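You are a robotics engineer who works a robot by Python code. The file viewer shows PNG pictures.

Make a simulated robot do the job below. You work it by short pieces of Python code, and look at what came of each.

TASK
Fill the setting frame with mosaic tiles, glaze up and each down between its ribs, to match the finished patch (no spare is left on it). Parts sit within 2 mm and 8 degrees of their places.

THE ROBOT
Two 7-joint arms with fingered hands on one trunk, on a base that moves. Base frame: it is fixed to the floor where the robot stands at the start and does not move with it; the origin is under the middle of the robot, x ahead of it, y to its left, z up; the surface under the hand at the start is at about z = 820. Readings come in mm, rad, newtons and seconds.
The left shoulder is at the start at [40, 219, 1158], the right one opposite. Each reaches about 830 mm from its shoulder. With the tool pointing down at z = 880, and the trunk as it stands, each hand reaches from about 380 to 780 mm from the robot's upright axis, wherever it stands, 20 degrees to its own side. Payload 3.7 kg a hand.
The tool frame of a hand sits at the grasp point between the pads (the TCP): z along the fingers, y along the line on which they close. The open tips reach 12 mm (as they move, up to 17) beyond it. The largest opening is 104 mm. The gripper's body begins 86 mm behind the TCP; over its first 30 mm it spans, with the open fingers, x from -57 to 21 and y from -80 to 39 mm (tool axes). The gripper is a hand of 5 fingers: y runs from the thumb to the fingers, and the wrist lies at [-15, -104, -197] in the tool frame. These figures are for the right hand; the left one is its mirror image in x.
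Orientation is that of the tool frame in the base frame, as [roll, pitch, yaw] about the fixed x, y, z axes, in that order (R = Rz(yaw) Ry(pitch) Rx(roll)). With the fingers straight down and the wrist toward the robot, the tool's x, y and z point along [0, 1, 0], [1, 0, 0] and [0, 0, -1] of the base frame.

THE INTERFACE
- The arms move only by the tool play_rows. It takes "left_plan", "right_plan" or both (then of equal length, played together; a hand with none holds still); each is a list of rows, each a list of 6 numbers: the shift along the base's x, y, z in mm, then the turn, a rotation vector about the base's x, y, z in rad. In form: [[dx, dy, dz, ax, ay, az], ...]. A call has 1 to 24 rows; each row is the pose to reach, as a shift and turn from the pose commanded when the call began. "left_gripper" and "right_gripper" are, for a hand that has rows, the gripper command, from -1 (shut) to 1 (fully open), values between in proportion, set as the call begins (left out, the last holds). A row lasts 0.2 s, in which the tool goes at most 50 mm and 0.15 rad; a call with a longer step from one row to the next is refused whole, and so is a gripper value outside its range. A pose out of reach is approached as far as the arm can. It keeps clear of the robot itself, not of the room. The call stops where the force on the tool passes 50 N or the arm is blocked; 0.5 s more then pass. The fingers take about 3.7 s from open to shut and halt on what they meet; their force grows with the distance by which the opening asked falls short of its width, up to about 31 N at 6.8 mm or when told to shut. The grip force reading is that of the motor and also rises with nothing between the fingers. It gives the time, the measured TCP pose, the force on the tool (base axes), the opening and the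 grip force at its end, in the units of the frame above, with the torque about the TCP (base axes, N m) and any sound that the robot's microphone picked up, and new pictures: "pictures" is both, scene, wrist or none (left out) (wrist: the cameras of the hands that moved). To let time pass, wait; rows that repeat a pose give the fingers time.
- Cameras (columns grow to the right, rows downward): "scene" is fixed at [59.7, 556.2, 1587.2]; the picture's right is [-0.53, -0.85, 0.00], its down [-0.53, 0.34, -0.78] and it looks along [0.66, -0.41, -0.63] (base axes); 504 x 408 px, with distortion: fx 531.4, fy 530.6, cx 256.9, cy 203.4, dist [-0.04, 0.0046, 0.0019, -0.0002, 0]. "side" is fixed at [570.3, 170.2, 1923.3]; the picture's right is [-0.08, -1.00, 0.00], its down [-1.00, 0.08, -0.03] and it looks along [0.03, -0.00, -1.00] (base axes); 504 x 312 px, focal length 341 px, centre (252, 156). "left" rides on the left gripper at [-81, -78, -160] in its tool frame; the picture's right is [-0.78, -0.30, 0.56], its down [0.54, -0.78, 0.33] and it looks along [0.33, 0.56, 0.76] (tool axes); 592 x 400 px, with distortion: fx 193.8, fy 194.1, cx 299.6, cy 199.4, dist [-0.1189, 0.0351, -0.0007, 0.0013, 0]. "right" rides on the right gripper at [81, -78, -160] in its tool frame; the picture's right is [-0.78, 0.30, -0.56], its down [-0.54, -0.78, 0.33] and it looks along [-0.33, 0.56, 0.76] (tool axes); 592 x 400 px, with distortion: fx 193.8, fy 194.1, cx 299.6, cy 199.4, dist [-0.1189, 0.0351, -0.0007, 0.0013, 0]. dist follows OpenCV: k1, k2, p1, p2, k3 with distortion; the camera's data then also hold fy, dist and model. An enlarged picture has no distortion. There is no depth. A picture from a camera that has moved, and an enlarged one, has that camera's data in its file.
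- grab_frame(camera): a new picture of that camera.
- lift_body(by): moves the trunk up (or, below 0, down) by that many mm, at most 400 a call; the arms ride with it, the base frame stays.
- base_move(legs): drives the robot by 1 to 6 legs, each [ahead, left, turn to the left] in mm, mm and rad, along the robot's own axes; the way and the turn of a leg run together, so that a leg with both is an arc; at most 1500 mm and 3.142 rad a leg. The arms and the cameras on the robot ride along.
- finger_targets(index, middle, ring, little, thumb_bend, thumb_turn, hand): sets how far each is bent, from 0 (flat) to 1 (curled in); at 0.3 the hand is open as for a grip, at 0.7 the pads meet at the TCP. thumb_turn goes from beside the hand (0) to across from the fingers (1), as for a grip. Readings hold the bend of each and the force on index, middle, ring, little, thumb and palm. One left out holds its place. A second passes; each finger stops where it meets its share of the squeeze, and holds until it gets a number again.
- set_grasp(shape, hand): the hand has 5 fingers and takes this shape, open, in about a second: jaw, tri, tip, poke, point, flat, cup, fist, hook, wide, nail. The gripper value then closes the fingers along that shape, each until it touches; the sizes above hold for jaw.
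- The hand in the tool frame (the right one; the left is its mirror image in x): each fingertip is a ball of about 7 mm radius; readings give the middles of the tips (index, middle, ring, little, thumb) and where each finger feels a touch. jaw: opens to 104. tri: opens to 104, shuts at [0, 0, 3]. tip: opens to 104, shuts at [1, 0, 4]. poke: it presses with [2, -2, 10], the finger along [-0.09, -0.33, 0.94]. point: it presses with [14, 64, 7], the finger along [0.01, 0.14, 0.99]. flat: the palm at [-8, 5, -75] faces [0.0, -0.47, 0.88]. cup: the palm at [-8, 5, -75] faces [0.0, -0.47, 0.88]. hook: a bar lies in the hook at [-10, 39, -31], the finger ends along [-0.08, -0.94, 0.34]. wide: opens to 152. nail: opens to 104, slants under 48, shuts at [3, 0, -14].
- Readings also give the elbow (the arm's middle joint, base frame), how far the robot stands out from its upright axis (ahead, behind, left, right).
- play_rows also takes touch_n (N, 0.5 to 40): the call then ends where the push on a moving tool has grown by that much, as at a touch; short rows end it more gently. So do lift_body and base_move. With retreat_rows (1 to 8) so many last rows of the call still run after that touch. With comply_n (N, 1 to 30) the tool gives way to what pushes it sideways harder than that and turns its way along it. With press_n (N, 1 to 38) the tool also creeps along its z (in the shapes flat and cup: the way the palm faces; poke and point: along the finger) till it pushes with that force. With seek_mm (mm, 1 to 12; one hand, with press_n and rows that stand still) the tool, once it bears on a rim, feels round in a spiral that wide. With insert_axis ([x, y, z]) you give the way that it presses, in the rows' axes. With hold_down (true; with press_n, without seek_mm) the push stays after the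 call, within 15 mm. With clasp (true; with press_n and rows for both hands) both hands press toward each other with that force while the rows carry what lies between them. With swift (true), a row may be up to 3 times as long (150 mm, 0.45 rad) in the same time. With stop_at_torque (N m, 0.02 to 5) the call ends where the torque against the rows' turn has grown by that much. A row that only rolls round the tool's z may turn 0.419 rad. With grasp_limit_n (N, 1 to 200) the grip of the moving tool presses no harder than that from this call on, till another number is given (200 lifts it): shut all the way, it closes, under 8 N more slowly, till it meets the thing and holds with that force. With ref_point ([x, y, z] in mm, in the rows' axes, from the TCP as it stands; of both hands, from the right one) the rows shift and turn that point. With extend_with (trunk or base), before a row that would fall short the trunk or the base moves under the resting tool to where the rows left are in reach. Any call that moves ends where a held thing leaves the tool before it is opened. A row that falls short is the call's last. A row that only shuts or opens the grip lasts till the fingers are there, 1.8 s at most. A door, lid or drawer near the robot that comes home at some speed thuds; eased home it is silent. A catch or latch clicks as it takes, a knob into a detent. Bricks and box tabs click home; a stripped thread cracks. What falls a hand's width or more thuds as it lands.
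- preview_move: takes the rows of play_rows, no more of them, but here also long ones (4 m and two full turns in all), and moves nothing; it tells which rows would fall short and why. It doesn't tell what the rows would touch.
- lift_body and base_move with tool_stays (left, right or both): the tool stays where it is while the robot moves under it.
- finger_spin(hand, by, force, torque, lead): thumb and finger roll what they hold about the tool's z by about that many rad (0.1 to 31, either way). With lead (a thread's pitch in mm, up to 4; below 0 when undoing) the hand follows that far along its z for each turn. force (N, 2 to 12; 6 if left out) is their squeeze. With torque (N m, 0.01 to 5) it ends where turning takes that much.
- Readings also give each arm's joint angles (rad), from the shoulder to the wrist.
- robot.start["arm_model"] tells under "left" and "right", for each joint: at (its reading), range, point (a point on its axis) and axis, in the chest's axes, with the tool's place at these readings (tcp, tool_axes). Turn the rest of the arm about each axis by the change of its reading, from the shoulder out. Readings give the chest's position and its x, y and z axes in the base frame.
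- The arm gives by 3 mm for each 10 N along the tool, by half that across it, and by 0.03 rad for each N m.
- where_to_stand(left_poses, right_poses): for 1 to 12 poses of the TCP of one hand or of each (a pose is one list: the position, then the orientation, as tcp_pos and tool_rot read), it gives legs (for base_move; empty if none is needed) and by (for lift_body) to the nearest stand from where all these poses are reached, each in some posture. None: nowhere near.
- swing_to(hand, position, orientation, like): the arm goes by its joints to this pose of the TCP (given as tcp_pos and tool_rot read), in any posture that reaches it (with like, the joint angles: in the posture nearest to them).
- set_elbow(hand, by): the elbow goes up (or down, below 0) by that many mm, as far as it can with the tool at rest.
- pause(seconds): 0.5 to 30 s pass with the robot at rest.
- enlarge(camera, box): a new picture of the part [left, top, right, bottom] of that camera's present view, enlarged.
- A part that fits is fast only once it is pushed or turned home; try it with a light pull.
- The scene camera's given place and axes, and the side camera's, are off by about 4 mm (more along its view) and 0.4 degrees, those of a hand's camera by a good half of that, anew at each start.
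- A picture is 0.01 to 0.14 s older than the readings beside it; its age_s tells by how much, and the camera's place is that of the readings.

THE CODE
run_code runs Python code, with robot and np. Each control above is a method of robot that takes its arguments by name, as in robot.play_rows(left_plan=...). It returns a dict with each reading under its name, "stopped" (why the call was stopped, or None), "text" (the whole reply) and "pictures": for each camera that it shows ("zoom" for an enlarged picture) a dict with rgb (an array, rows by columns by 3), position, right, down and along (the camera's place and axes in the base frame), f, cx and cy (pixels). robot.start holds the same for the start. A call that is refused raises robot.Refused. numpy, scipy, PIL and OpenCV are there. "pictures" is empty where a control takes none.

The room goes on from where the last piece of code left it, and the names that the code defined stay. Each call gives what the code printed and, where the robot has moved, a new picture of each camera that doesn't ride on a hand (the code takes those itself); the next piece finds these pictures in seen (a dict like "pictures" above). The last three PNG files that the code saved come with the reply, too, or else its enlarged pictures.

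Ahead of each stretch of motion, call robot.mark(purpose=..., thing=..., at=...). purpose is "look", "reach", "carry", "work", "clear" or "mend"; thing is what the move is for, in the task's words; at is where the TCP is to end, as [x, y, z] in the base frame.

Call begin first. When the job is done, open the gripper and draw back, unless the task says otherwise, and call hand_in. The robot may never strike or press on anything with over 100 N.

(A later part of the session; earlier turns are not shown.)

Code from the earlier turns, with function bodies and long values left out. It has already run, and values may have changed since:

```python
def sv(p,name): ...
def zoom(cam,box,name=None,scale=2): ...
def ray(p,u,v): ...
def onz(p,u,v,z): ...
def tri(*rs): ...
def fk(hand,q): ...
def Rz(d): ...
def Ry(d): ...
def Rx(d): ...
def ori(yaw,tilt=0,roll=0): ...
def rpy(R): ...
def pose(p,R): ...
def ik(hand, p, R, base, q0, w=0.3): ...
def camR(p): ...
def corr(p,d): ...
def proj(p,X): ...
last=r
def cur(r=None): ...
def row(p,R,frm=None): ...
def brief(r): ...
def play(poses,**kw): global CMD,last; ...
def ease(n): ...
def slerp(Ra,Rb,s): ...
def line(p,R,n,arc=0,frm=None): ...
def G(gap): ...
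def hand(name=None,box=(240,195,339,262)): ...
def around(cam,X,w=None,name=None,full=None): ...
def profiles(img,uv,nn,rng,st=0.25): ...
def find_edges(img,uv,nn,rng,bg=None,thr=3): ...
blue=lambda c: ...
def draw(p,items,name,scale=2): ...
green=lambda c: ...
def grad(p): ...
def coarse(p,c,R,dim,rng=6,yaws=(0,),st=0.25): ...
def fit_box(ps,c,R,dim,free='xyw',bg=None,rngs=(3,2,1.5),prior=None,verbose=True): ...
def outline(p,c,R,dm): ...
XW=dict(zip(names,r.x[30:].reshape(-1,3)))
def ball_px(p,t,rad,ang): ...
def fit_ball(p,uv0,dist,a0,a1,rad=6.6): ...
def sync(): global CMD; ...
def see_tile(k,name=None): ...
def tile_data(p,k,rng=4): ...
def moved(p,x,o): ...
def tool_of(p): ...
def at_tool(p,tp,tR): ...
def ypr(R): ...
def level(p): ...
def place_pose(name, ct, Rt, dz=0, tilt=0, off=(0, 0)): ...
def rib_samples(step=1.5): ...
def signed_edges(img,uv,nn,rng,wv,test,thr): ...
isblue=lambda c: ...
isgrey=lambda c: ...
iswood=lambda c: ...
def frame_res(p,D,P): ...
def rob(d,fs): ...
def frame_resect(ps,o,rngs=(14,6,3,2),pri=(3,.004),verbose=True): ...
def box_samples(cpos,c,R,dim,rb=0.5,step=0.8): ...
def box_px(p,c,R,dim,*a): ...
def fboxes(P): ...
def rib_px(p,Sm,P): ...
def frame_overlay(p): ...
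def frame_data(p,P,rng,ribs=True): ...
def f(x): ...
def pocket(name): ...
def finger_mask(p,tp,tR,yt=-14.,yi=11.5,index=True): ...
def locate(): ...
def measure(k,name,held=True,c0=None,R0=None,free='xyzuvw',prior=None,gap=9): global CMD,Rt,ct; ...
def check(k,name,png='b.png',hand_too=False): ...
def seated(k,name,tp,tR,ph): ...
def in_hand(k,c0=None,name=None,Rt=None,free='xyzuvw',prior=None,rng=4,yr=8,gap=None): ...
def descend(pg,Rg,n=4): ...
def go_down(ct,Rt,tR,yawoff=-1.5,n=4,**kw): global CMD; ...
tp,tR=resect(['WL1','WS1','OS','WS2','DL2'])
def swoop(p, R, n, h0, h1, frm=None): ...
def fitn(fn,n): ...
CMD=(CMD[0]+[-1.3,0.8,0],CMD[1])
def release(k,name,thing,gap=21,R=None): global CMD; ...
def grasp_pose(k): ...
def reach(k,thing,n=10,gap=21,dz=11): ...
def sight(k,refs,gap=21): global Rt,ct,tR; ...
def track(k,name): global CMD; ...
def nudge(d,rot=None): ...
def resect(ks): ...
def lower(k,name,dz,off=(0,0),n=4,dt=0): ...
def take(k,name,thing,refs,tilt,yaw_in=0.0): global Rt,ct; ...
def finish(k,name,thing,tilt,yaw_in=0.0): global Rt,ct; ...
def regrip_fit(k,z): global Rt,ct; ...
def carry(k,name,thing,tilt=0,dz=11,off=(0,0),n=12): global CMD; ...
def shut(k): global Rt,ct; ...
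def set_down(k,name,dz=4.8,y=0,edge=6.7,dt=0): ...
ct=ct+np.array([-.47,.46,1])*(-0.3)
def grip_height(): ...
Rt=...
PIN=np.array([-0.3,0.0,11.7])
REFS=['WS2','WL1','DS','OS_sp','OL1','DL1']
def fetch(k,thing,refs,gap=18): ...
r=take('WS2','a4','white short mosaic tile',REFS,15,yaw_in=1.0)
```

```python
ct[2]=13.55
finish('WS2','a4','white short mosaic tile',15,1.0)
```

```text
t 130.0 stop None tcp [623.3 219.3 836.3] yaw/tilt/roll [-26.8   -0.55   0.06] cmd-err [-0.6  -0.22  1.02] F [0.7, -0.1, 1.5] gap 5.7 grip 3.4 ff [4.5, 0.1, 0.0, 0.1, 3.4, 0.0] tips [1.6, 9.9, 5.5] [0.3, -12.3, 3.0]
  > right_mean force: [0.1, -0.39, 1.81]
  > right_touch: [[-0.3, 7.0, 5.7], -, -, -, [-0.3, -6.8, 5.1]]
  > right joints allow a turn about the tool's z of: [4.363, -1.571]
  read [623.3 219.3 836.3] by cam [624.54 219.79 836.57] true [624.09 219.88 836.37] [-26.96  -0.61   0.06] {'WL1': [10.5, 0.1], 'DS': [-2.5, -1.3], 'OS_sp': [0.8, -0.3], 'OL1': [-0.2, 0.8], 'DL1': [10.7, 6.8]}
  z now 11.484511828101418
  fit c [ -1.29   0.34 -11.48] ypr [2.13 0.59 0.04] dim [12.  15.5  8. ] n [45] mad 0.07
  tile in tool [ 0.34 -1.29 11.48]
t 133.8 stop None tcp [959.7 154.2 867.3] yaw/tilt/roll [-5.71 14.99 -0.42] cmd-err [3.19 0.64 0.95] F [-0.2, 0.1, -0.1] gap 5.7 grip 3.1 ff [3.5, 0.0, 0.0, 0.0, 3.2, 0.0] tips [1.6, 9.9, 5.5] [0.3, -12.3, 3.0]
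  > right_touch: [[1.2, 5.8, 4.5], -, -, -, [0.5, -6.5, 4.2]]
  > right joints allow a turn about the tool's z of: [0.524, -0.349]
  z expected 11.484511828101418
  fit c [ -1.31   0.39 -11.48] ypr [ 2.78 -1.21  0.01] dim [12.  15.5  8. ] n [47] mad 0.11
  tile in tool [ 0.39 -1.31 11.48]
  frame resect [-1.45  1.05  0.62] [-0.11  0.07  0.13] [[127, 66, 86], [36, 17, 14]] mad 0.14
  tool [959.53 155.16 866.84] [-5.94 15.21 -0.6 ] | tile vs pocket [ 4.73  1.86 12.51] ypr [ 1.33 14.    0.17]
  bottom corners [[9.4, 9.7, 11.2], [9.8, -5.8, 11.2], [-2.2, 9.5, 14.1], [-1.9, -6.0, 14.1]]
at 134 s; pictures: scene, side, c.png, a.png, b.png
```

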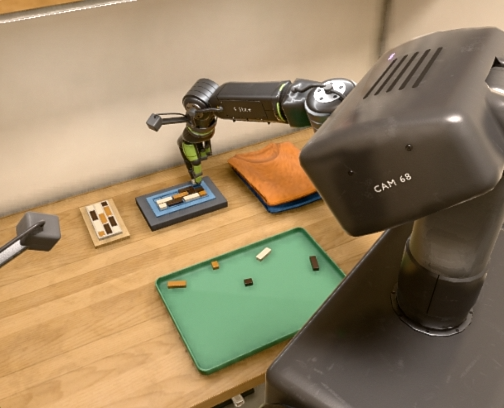

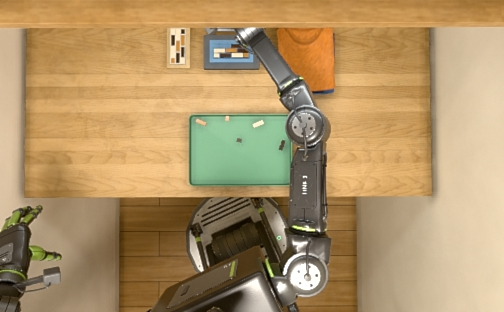

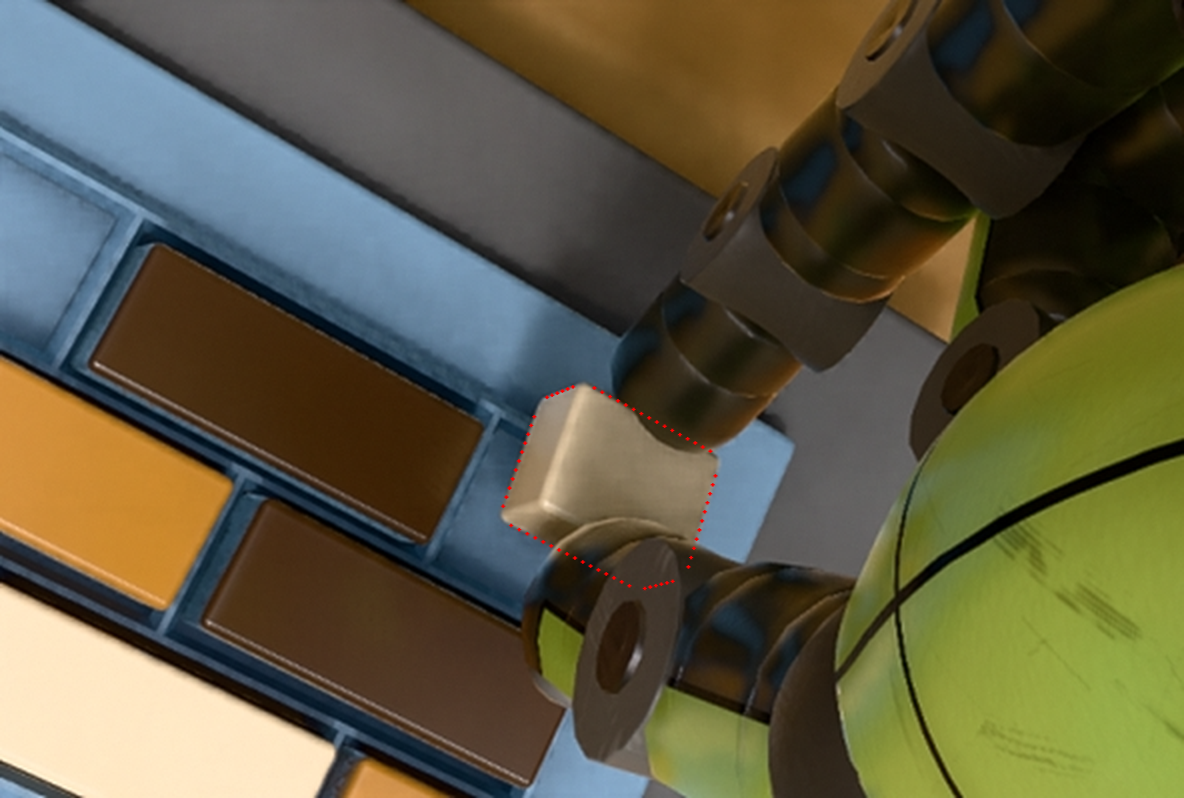

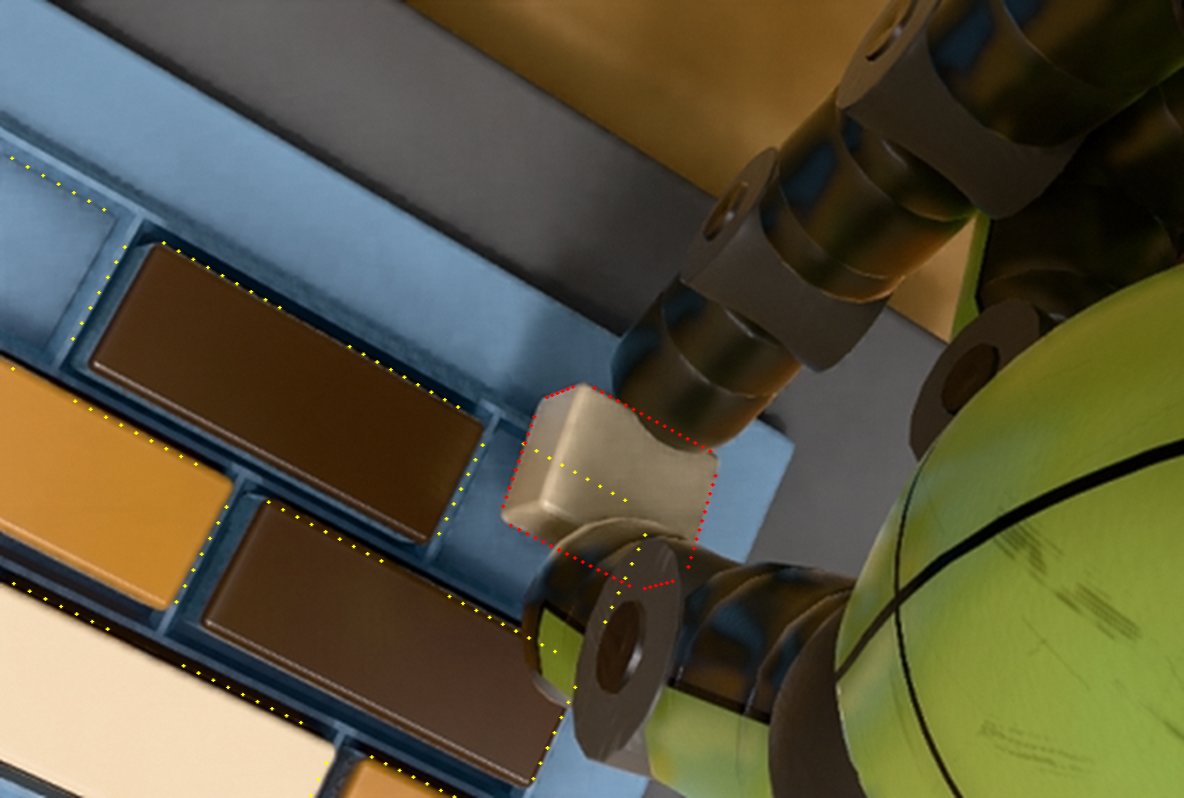

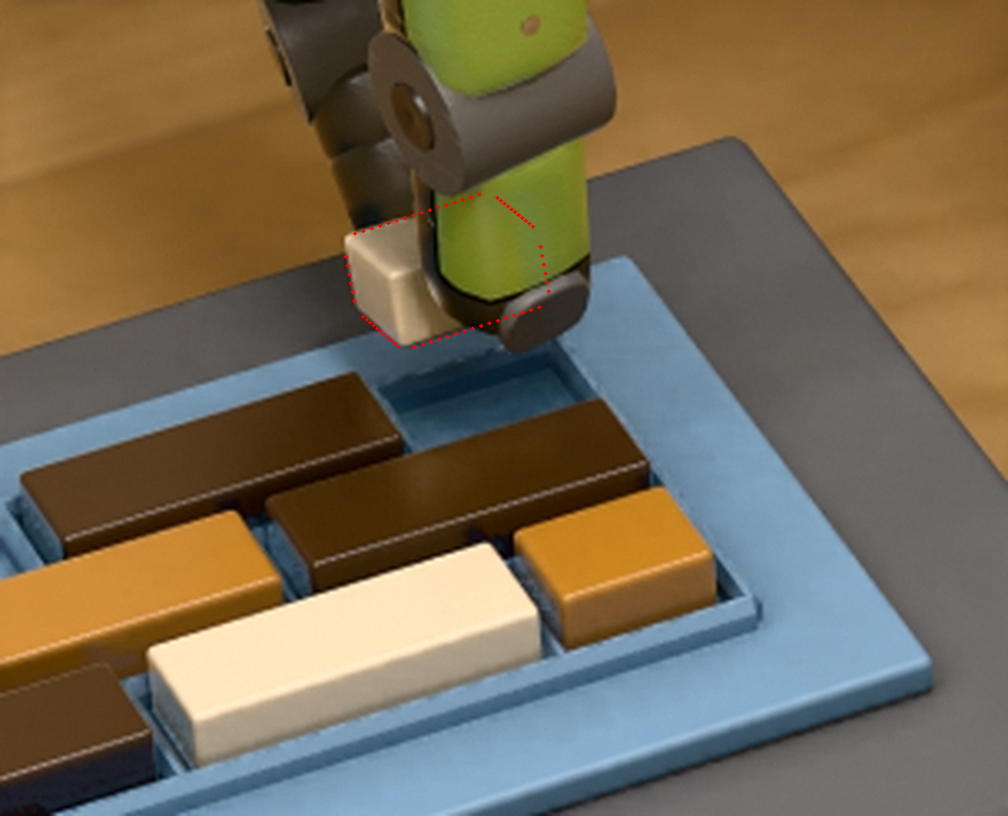

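```python
d=set_down('xS','a4',dz=4.4); print(d)
```

```text
  aim x 1.8463199989174939
  move [-2.89 -1.93 -8.1 ]
t 134.8 stop None tcp [954.8 153.1 859.9] yaw/tilt/roll [-6.8  15.1  -0.42] cmd-err [-1.7  -0.36  1.16] F [-0.7, 0.2, 0.1] gap 5.7 grip 3.4 ff [3.5, 0.0, 0.0, 0.0, 3.3, 0.0] tips [1.6, 9.9, 5.5] [0.3, -12.3, 3.0]
  > right_touch: [[1.0, 4.7, 5.2], -, -, -, [0.0, -7.5, 5.2]]
  > right joints allow a turn about the tool's z of: [0.524, -0.349]
  frame resect [-2.07  0.96  0.61] [-0.15  0.05  0.06] [[128, 61, 84], [35, 12, 16]] mad 0.13
  tool [955.37 153.48 859.92] [-6.85 15.22 -0.58] | tile vs pocket [ 0.71 -0.07  5.59] ypr [ 0.43 14.01  0.19]
  bottom corners [[5.5, 7.7, 4.3], [5.6, -7.8, 4.2], [-6.1, 7.6, 7.2], [-6.0, -7.9, 7.1]]
[-1.13 -0.07  5.59]
at 135 s; pictures: scene, side, a.png, b.png
```

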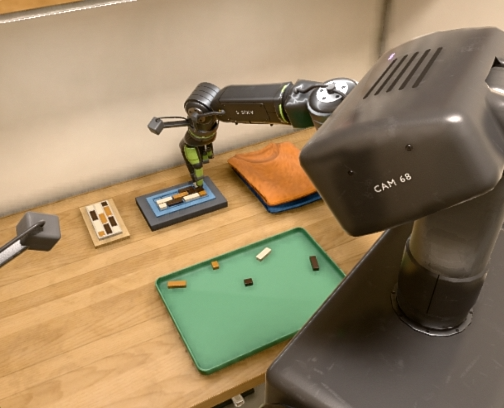

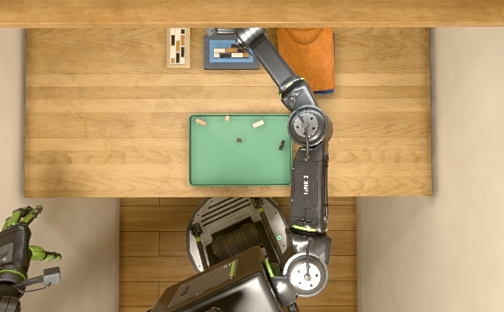

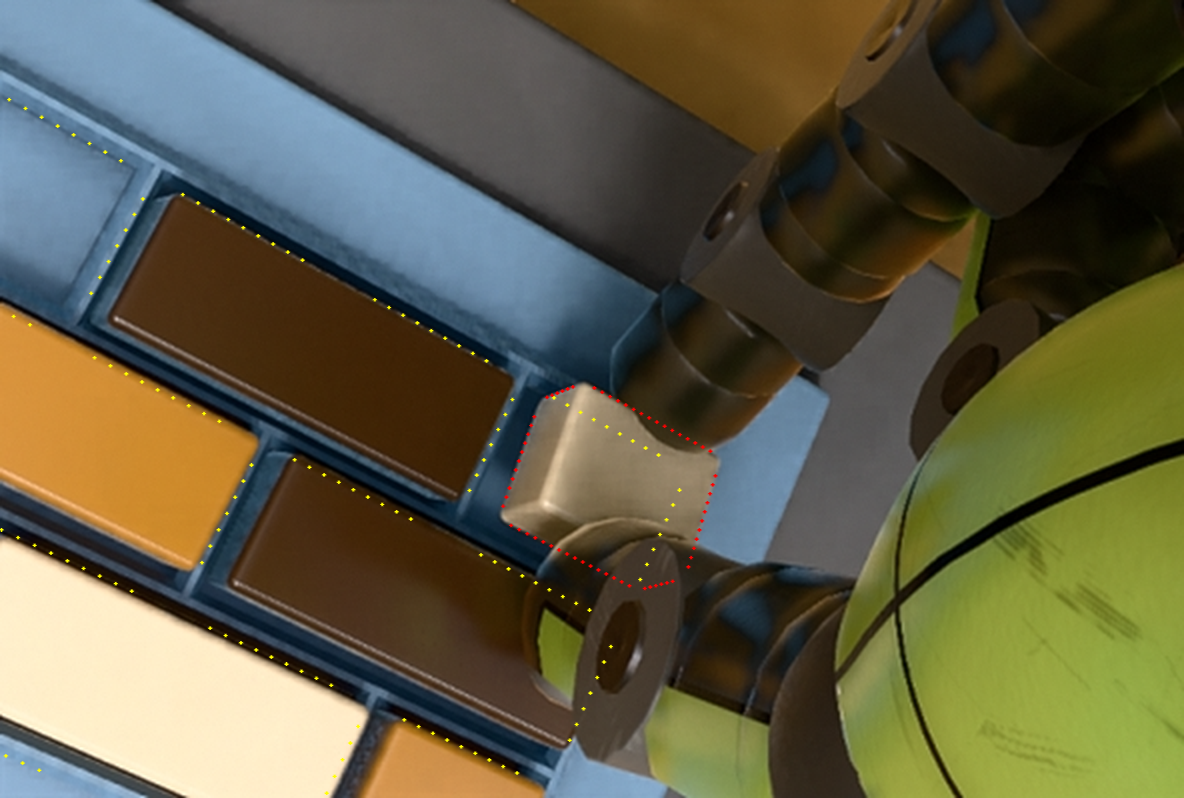

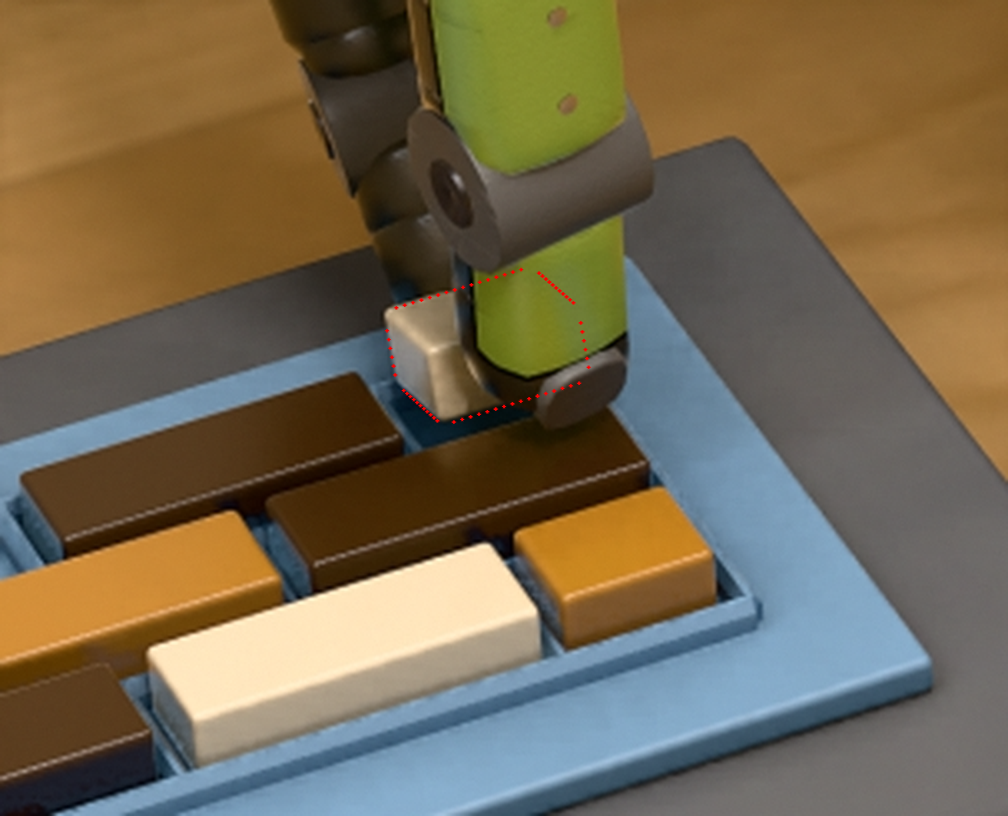

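```python
nudge([1.0,0,-1.1]); d=track('xS','a4'); print(d)
```

```text
t 135.3 stop None tcp [955.5 152.6 858.5] yaw/tilt/roll [-6.76 15.1  -0.47] cmd-err [-0.87 -0.8  -0.32] F [-0.2, 0.3, 0.4] gap 5.7 grip 2.4 ff [3.5, 0.0, 0.0, 0.0, 3.2, 0.1] tips [1.6, 9.9, 5.5] [0.3, -12.3, 3.0]
  > right_touch: [[1.1, 5.0, 5.2], -, -, -, [-0.2, -7.3, 4.5]]
  > right joints allow a turn about the tool's z of: [0.524, -0.349]
  frame resect [-2.    1.12  1.12] [-0.1   0.05  0.01] [[128, 60, 82], [34, 11, 15]] mad 0.16
  tool [955.49 153.61 858.9 ] [-6.87 15.21 -0.65] | tile vs pocket [0.82 0.06 4.56] ypr [ 0.4  14.01  0.12]
  bottom corners [[5.6, 7.9, 3.2], [5.7, -7.6, 3.2], [-6.0, 7.8, 6.2], [-5.9, -7.7, 6.1]]
[0.82 0.06 4.56]
at 135 s; pictures: scene, side, a.png, b.png
```

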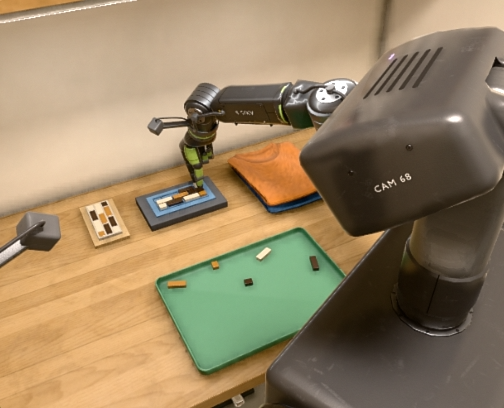

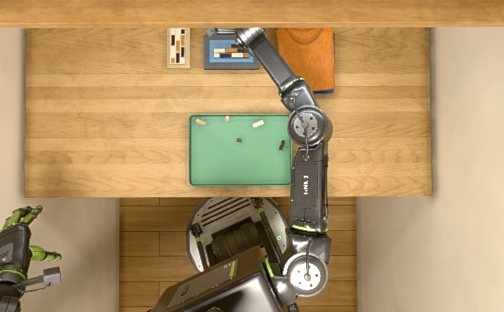

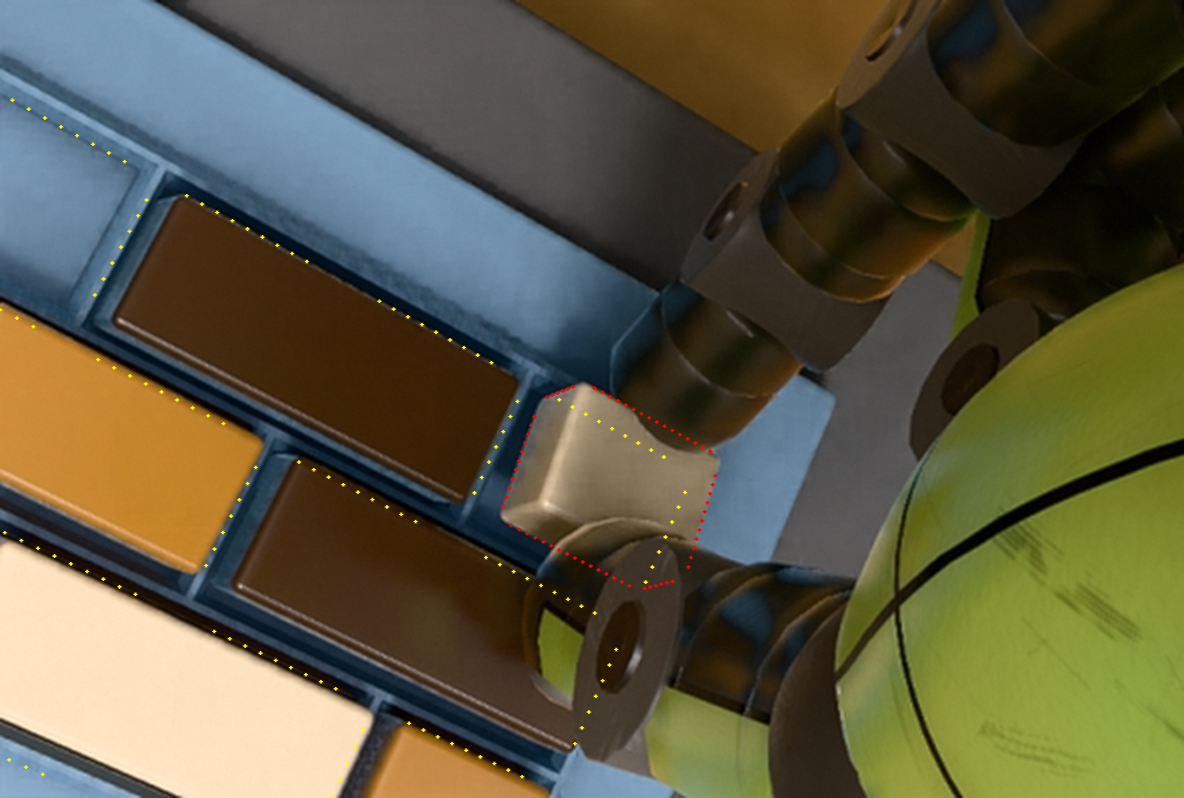

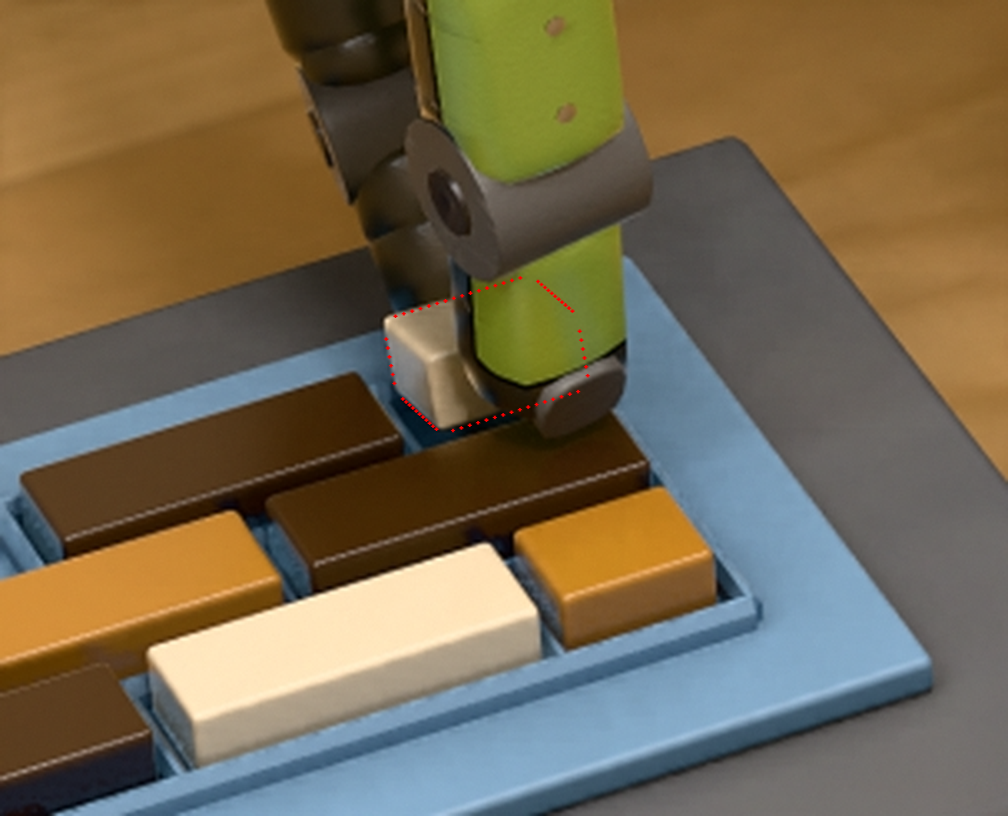

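```python
nudge([0.8,0,-0.1]); d=track('xS','a4'); print(d)
if abs(d[0]-1.7)<0.7 and abs(d[1])<0.7 and d[2]<5.6:
    release('WS2','a4','white short mosaic tile',gap=18,R=ori(-10,8))
    zoom('scene',around('scene',pocket('b3'),w=42)['box'],'b.png') if False else None
```

```text
t 136.0 stop None tcp [955.4 152.8 858.2] yaw/tilt/roll [-6.7  15.1  -0.47] cmd-err [-0.88 -0.75 -0.6 ] F [0.6, -0.2, 0.2] gap 4.7 grip 2.9 ff [3.6, 0.1, 0.1, 0.1, 4.6, 0.1] tips [1.6, 9.9, 5.5] [0.3, -12.9, 2.6]
  > right_touch: [[1.2, 5.1, 5.4], -, -, -, [2.4, -10.2, 7.0]]
  > right joints allow a turn about the tool's z of: [0.524, -0.349]
  frame resect [-1.53  0.99  0.22] [-0.1   0.06  0.01] [[128, 59, 87], [33, 10, 15]] mad 0.15
  tool [955.87 153.76 857.77] [-6.85 15.24 -0.63] | tile vs pocket [1.19 0.24 3.43] ypr [ 0.43 14.04  0.14]
  bottom corners [[6.0, 8.0, 2.1], [6.1, -7.5, 2.1], [-5.7, 7.9, 5.0], [-5.6, -7.6, 5.0]]
[1.19 0.24 3.43]
t 137.9 stop None tcp [956.9 151.7 874.6] yaw/tilt/roll [-9.38  9.83  0.  ] cmd-err [ 1.03 -2.06 -3.17] F [0.1, 0.4, 0.2] gap 19.0 grip 0.1 ff [0.0, 0.0, 0.1, 0.0, 0.1, 0.0] tips [0.2, 15.9, 4.0] [0.1, -17.3, 3.0]
  > right joints allow a turn about the tool's z of: [0.698, -0.524]
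  frame resect [-1.41 -0.04  1.03] [-0.1   0.    0.07] [[134, 72, 63], [48, 30, 7]] mad 0.13
  lift err [ 0.22 -1.82 -1.86]
  seated? a4 [ 0.06 -0.05 -0.02] ypr [-2.79  1.06 -0.19]
at 138 s; pictures: scene, side, b.png, c.png, a.png
```

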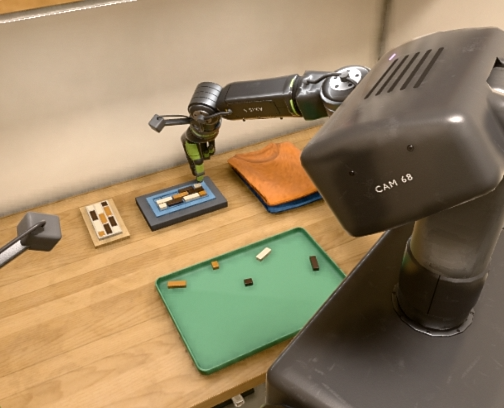

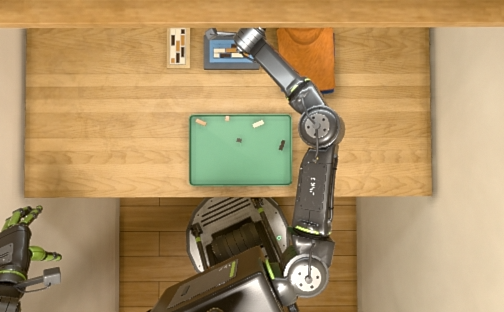

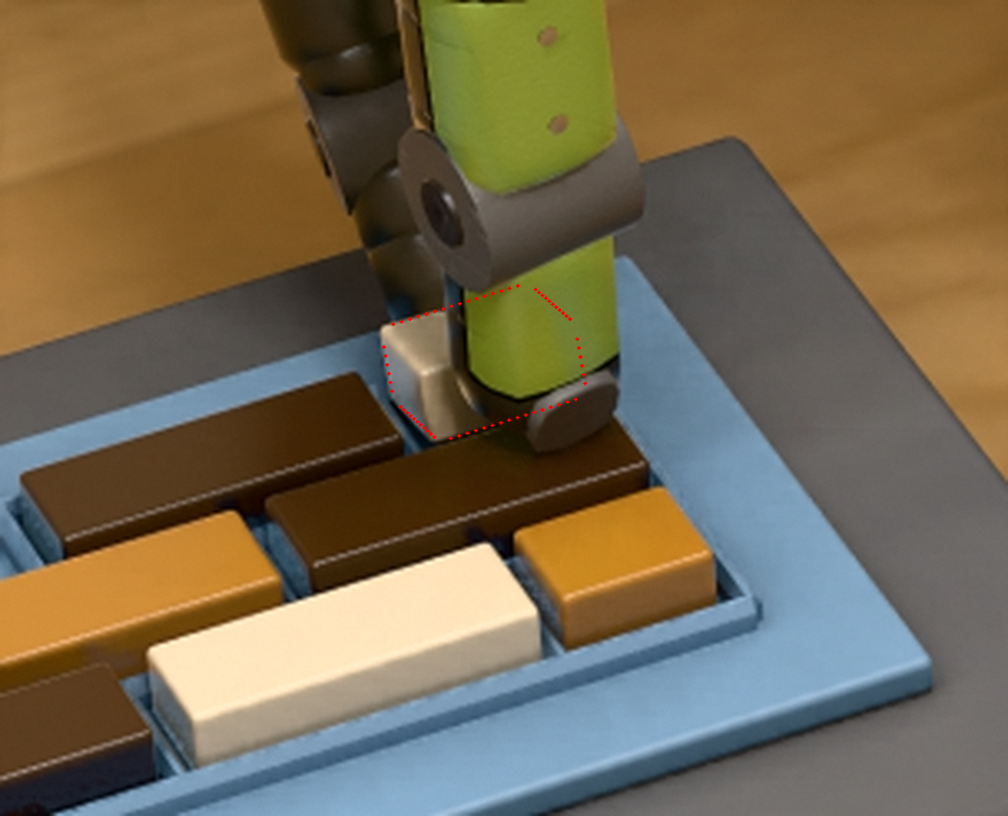

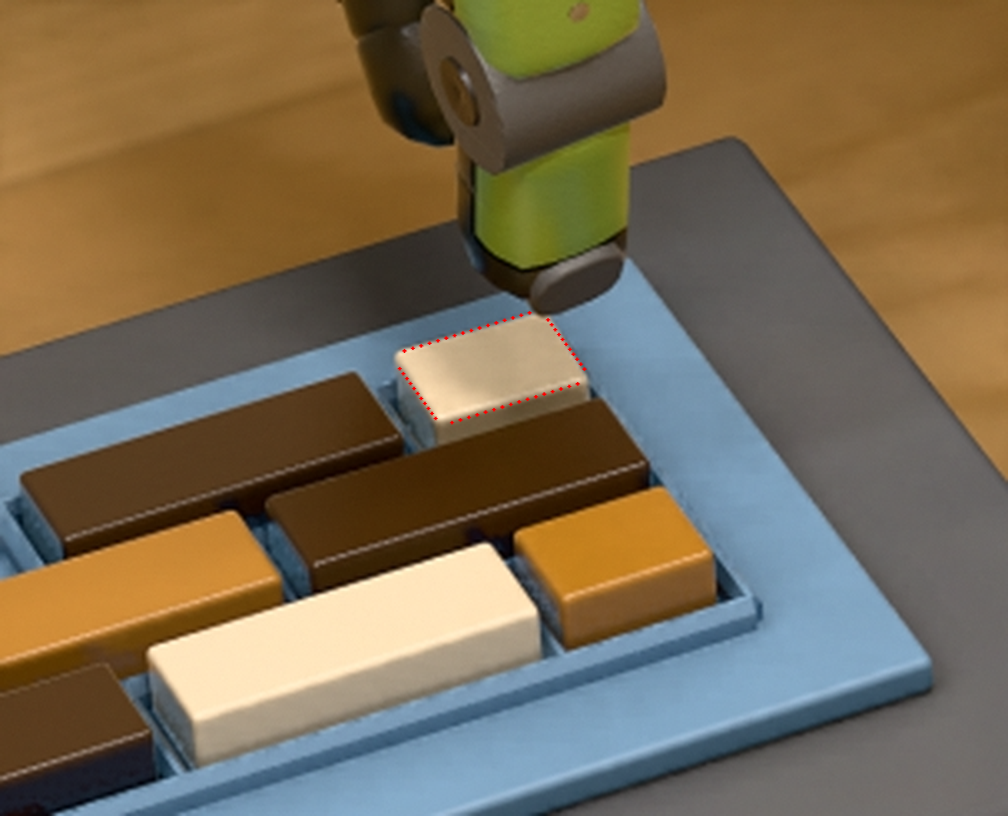

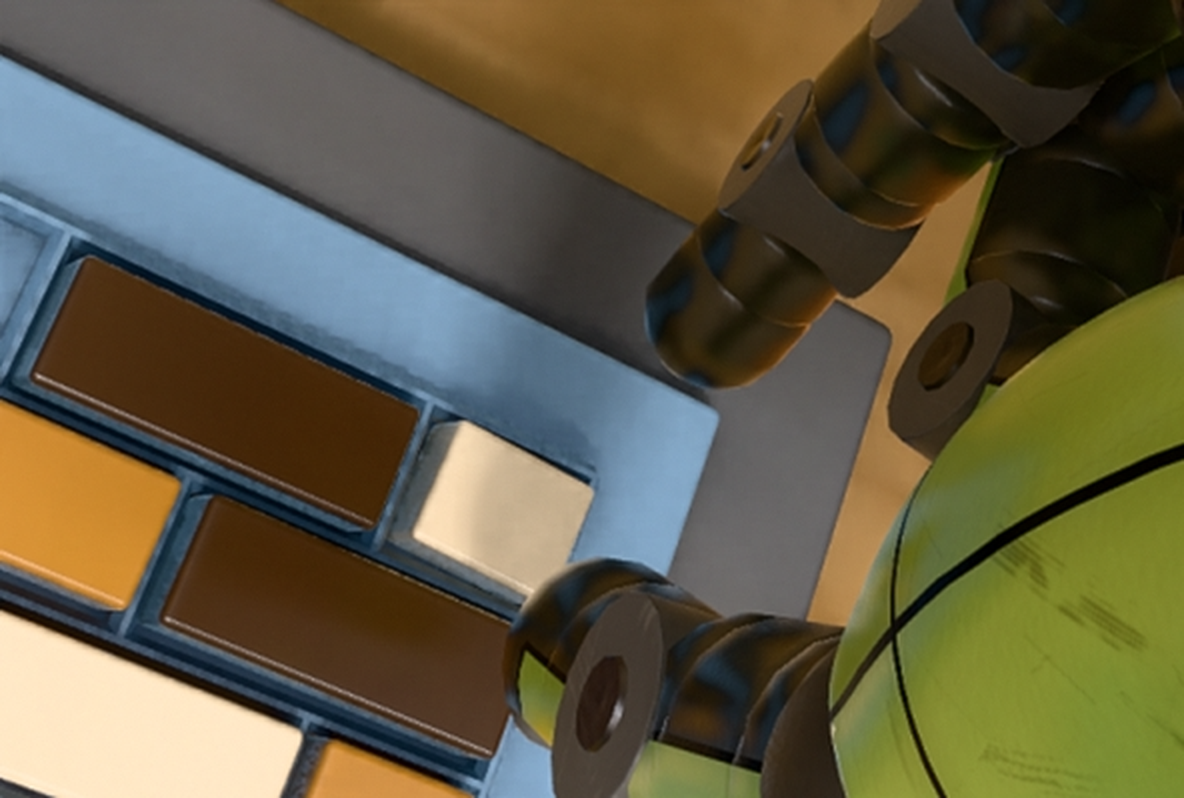

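```python
REFS=['WL1','DS','OS_sp','OL1','DL1']
p1=around('scene',XW['OL1'],w=40,name='a.png'); p2=around('side',XW['OL1'],w=25,name='b.png')
```

```text
at 138 s; pictures: a.png, b.png
```

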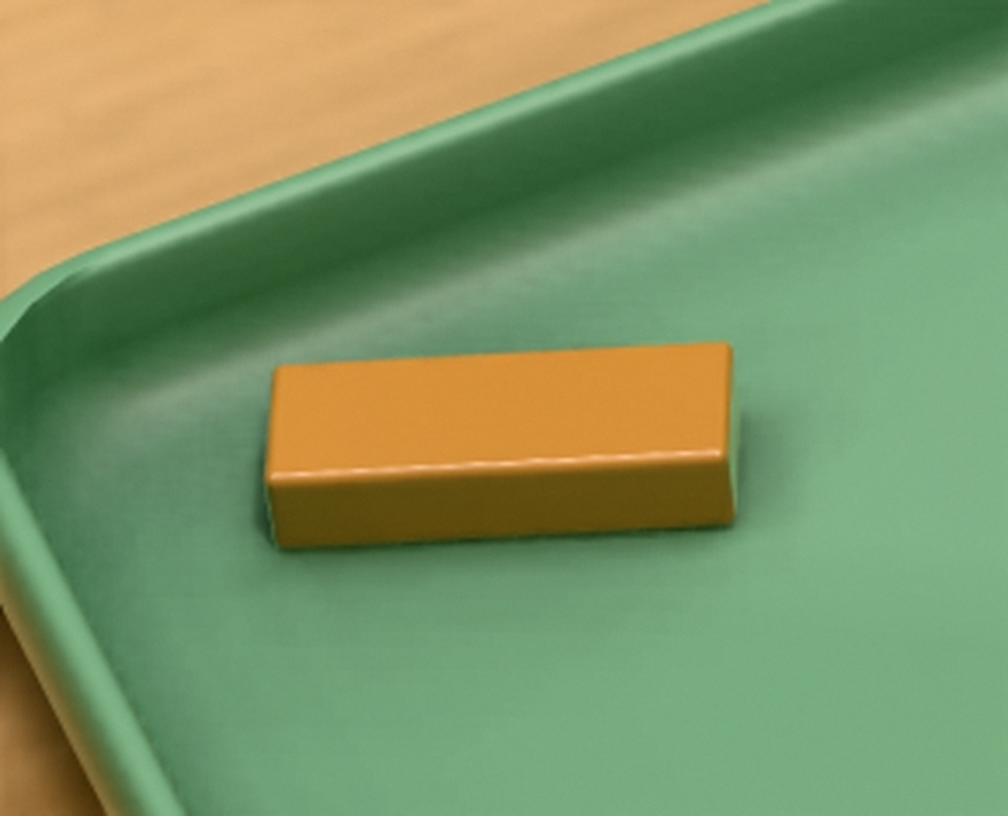

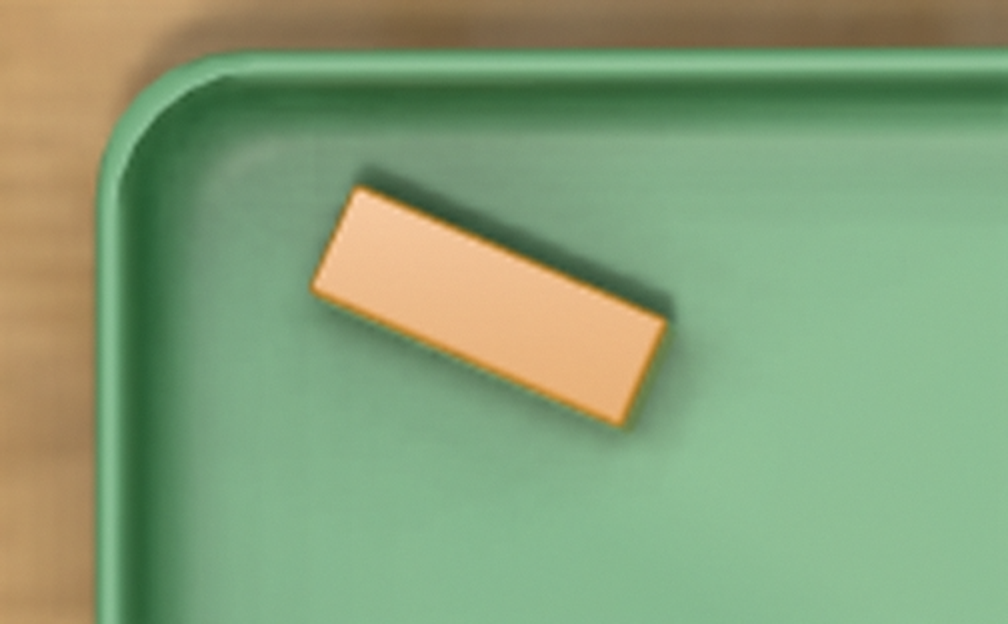

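```python
PIN0=np.array(PIN,float).copy()
PIN=np.array([2.2,2.2,11.6])
fetch('OL1','orange long mosaic tile',REFS,gap=18); print(ct)
```

```text
t 141.0 stop None tcp [716.2 318.5 852.5] yaw/tilt/roll [-29.44  -0.44  -0.06] cmd-err [-1.22  1.28  3.08] F [0.3, 0.0, 0.5] gap 18.9 grip 0.0 ff [0.0, 0.0, 0.0, 0.1, 0.1, 0.0] tips [0.2, 15.9, 4.0] [0.1, -17.3, 3.0]
  > right joints allow a turn about the tool's z of: [4.363, -1.571]
  read [716.2 318.5 852.5] by cam [717.8  317.28 852.52] true [715.93 317.81 852.18] [-29.44  -0.37   0.06] {'WL1': [3.9, -19.8], 'DS': [0.7, -0.2], 'OS_sp': [11.0, 5.4], 'OL1': [-0.9, 0.2], 'DL1': [-1.8, -0.5]}
  by map [ 1.82  4.24 27.42]
  fit c [  4.95   1.13 -29.2 ] ypr [ 0.48  0.37 -0.05] dim [12.  34.5  8. ] n [130] mad 0.34
  tile in tool [ 1.13  4.95 29.2 ]
  fit c [  4.27   1.72 -27.42] ypr [ 1.11  0.37 -0.05] dim [12.  34.5  8. ] n [130] mad 0.24
  tile in tool [ 1.72  4.27 27.42]
[ 1.72  4.27 27.42]
at 141 s; pictures: scene, side, b.png, a.png
```

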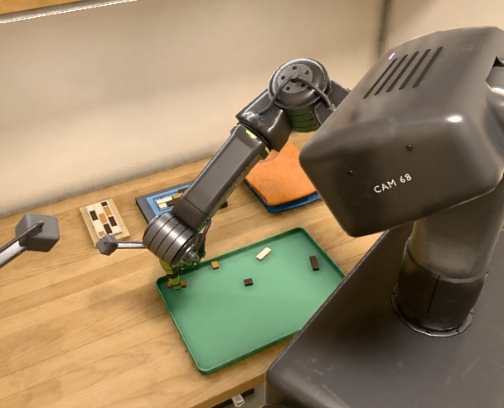

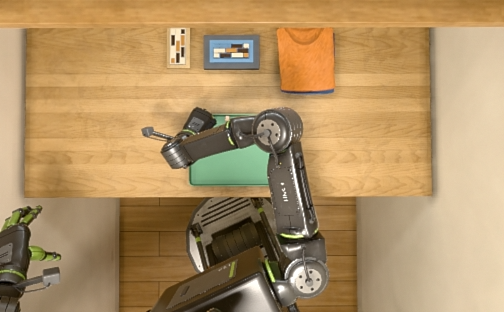

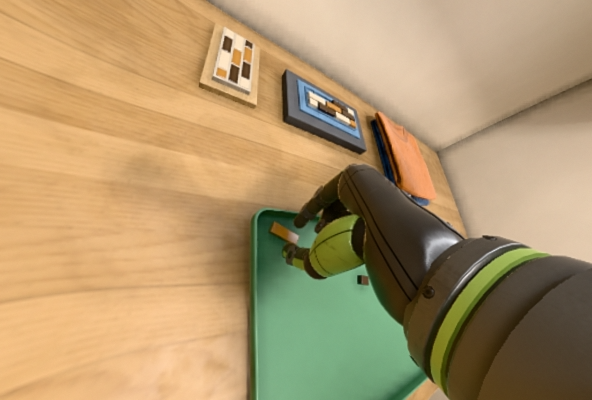

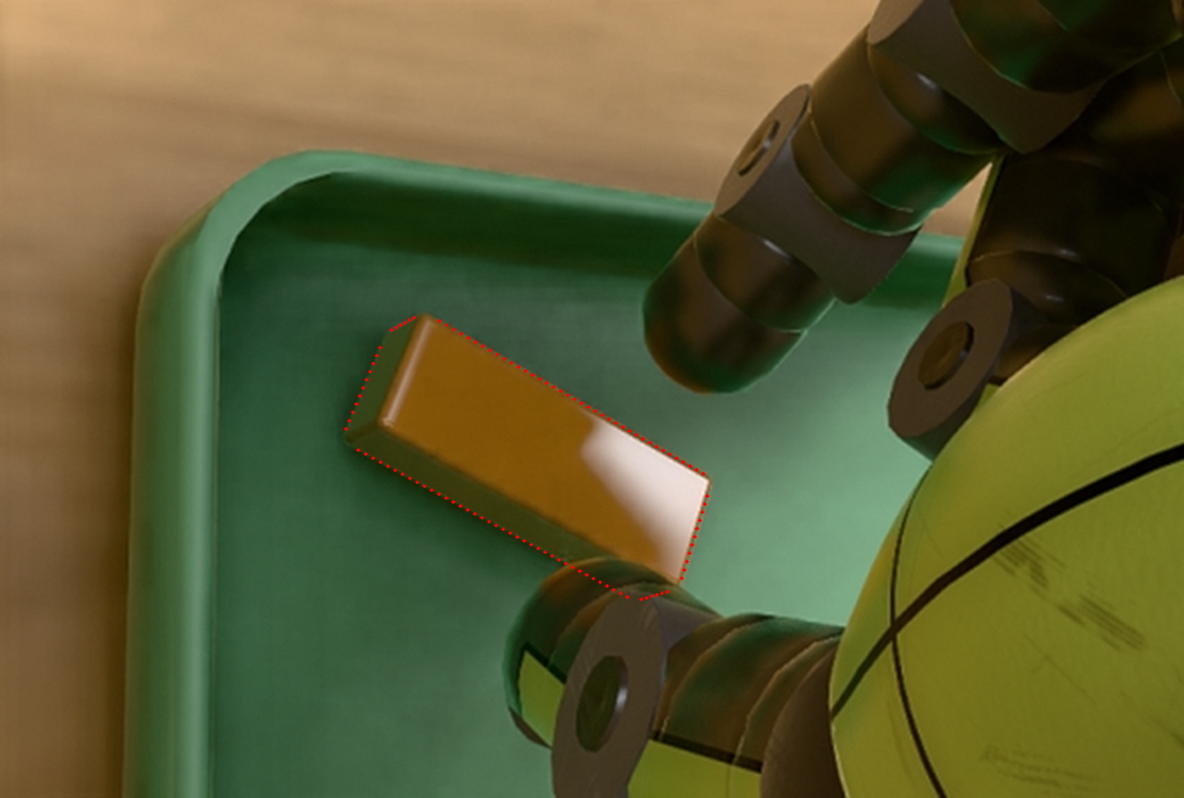

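```python
print(last['right_fingertips'])
PIN=np.array([2.0,1.8,11.7])
r=go_down(ct,Rt,tR,n=4,touch_n=3)
R2=['DS','OL1','DL1']
c1=sight('OL1',R2); print(c1,ct)
p=around('scene',XW['OL1'],w=40,name='c.png')
```

```text
[[0.2, 15.9, 4.0], [-7.7, -3.1, -46.9], [-24.7, -6.9, -55.1], [-36.4, -8.1, -61.8], [0.1, -17.3, 3.0]]
t 142.3 stop None tcp [719.9 316.6 837. ] yaw/tilt/roll [-29.9   -0.55  -0.06] cmd-err [ 1.58 -0.43  0.2 ] F [-1.4, -0.5, 1.5] gap 18.8 grip 0.1 ff [1.1, 0.0, 0.0, 0.0, 0.0, 0.0] tips [-0.7, 14.4, 3.5] [0.1, -17.3, 3.0]
  > right_touch: [[2.7, 26.0, -1.7], -, -, -, -]
  > right joints allow a turn about the tool's z of: [4.363, -1.571]
  read [719.9 316.6 837. ] by cam [721.34 316.42 836.38] true [719.54 314.93 835.09] [-29.82  -0.32   0.08] {'DS': [3.5, -0.7], 'OL1': [-0.2, 1.0], 'DL1': [-0.7, -15.7]}
  by map [ 2.57 -0.22 10.31]
  fit c [  0.48   2.11 -11.5 ] ypr [ 1.5   0.32 -0.08] dim [12.  34.5  8. ] n [133] mad 0.15
  tile in tool [ 2.11  0.48 11.5 ]
  fit c [ -0.1    2.52 -10.31] ypr [ 1.42  0.32 -0.08] dim [12.  34.5  8. ] n [133] mad 0.15
  tile in tool [ 2.52 -0.1  10.31]
[ 2.11  0.48 11.5 ] [ 2.52 -0.1  10.31]
at 142 s; pictures: scene, side, b.png, a.png, c.png
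```

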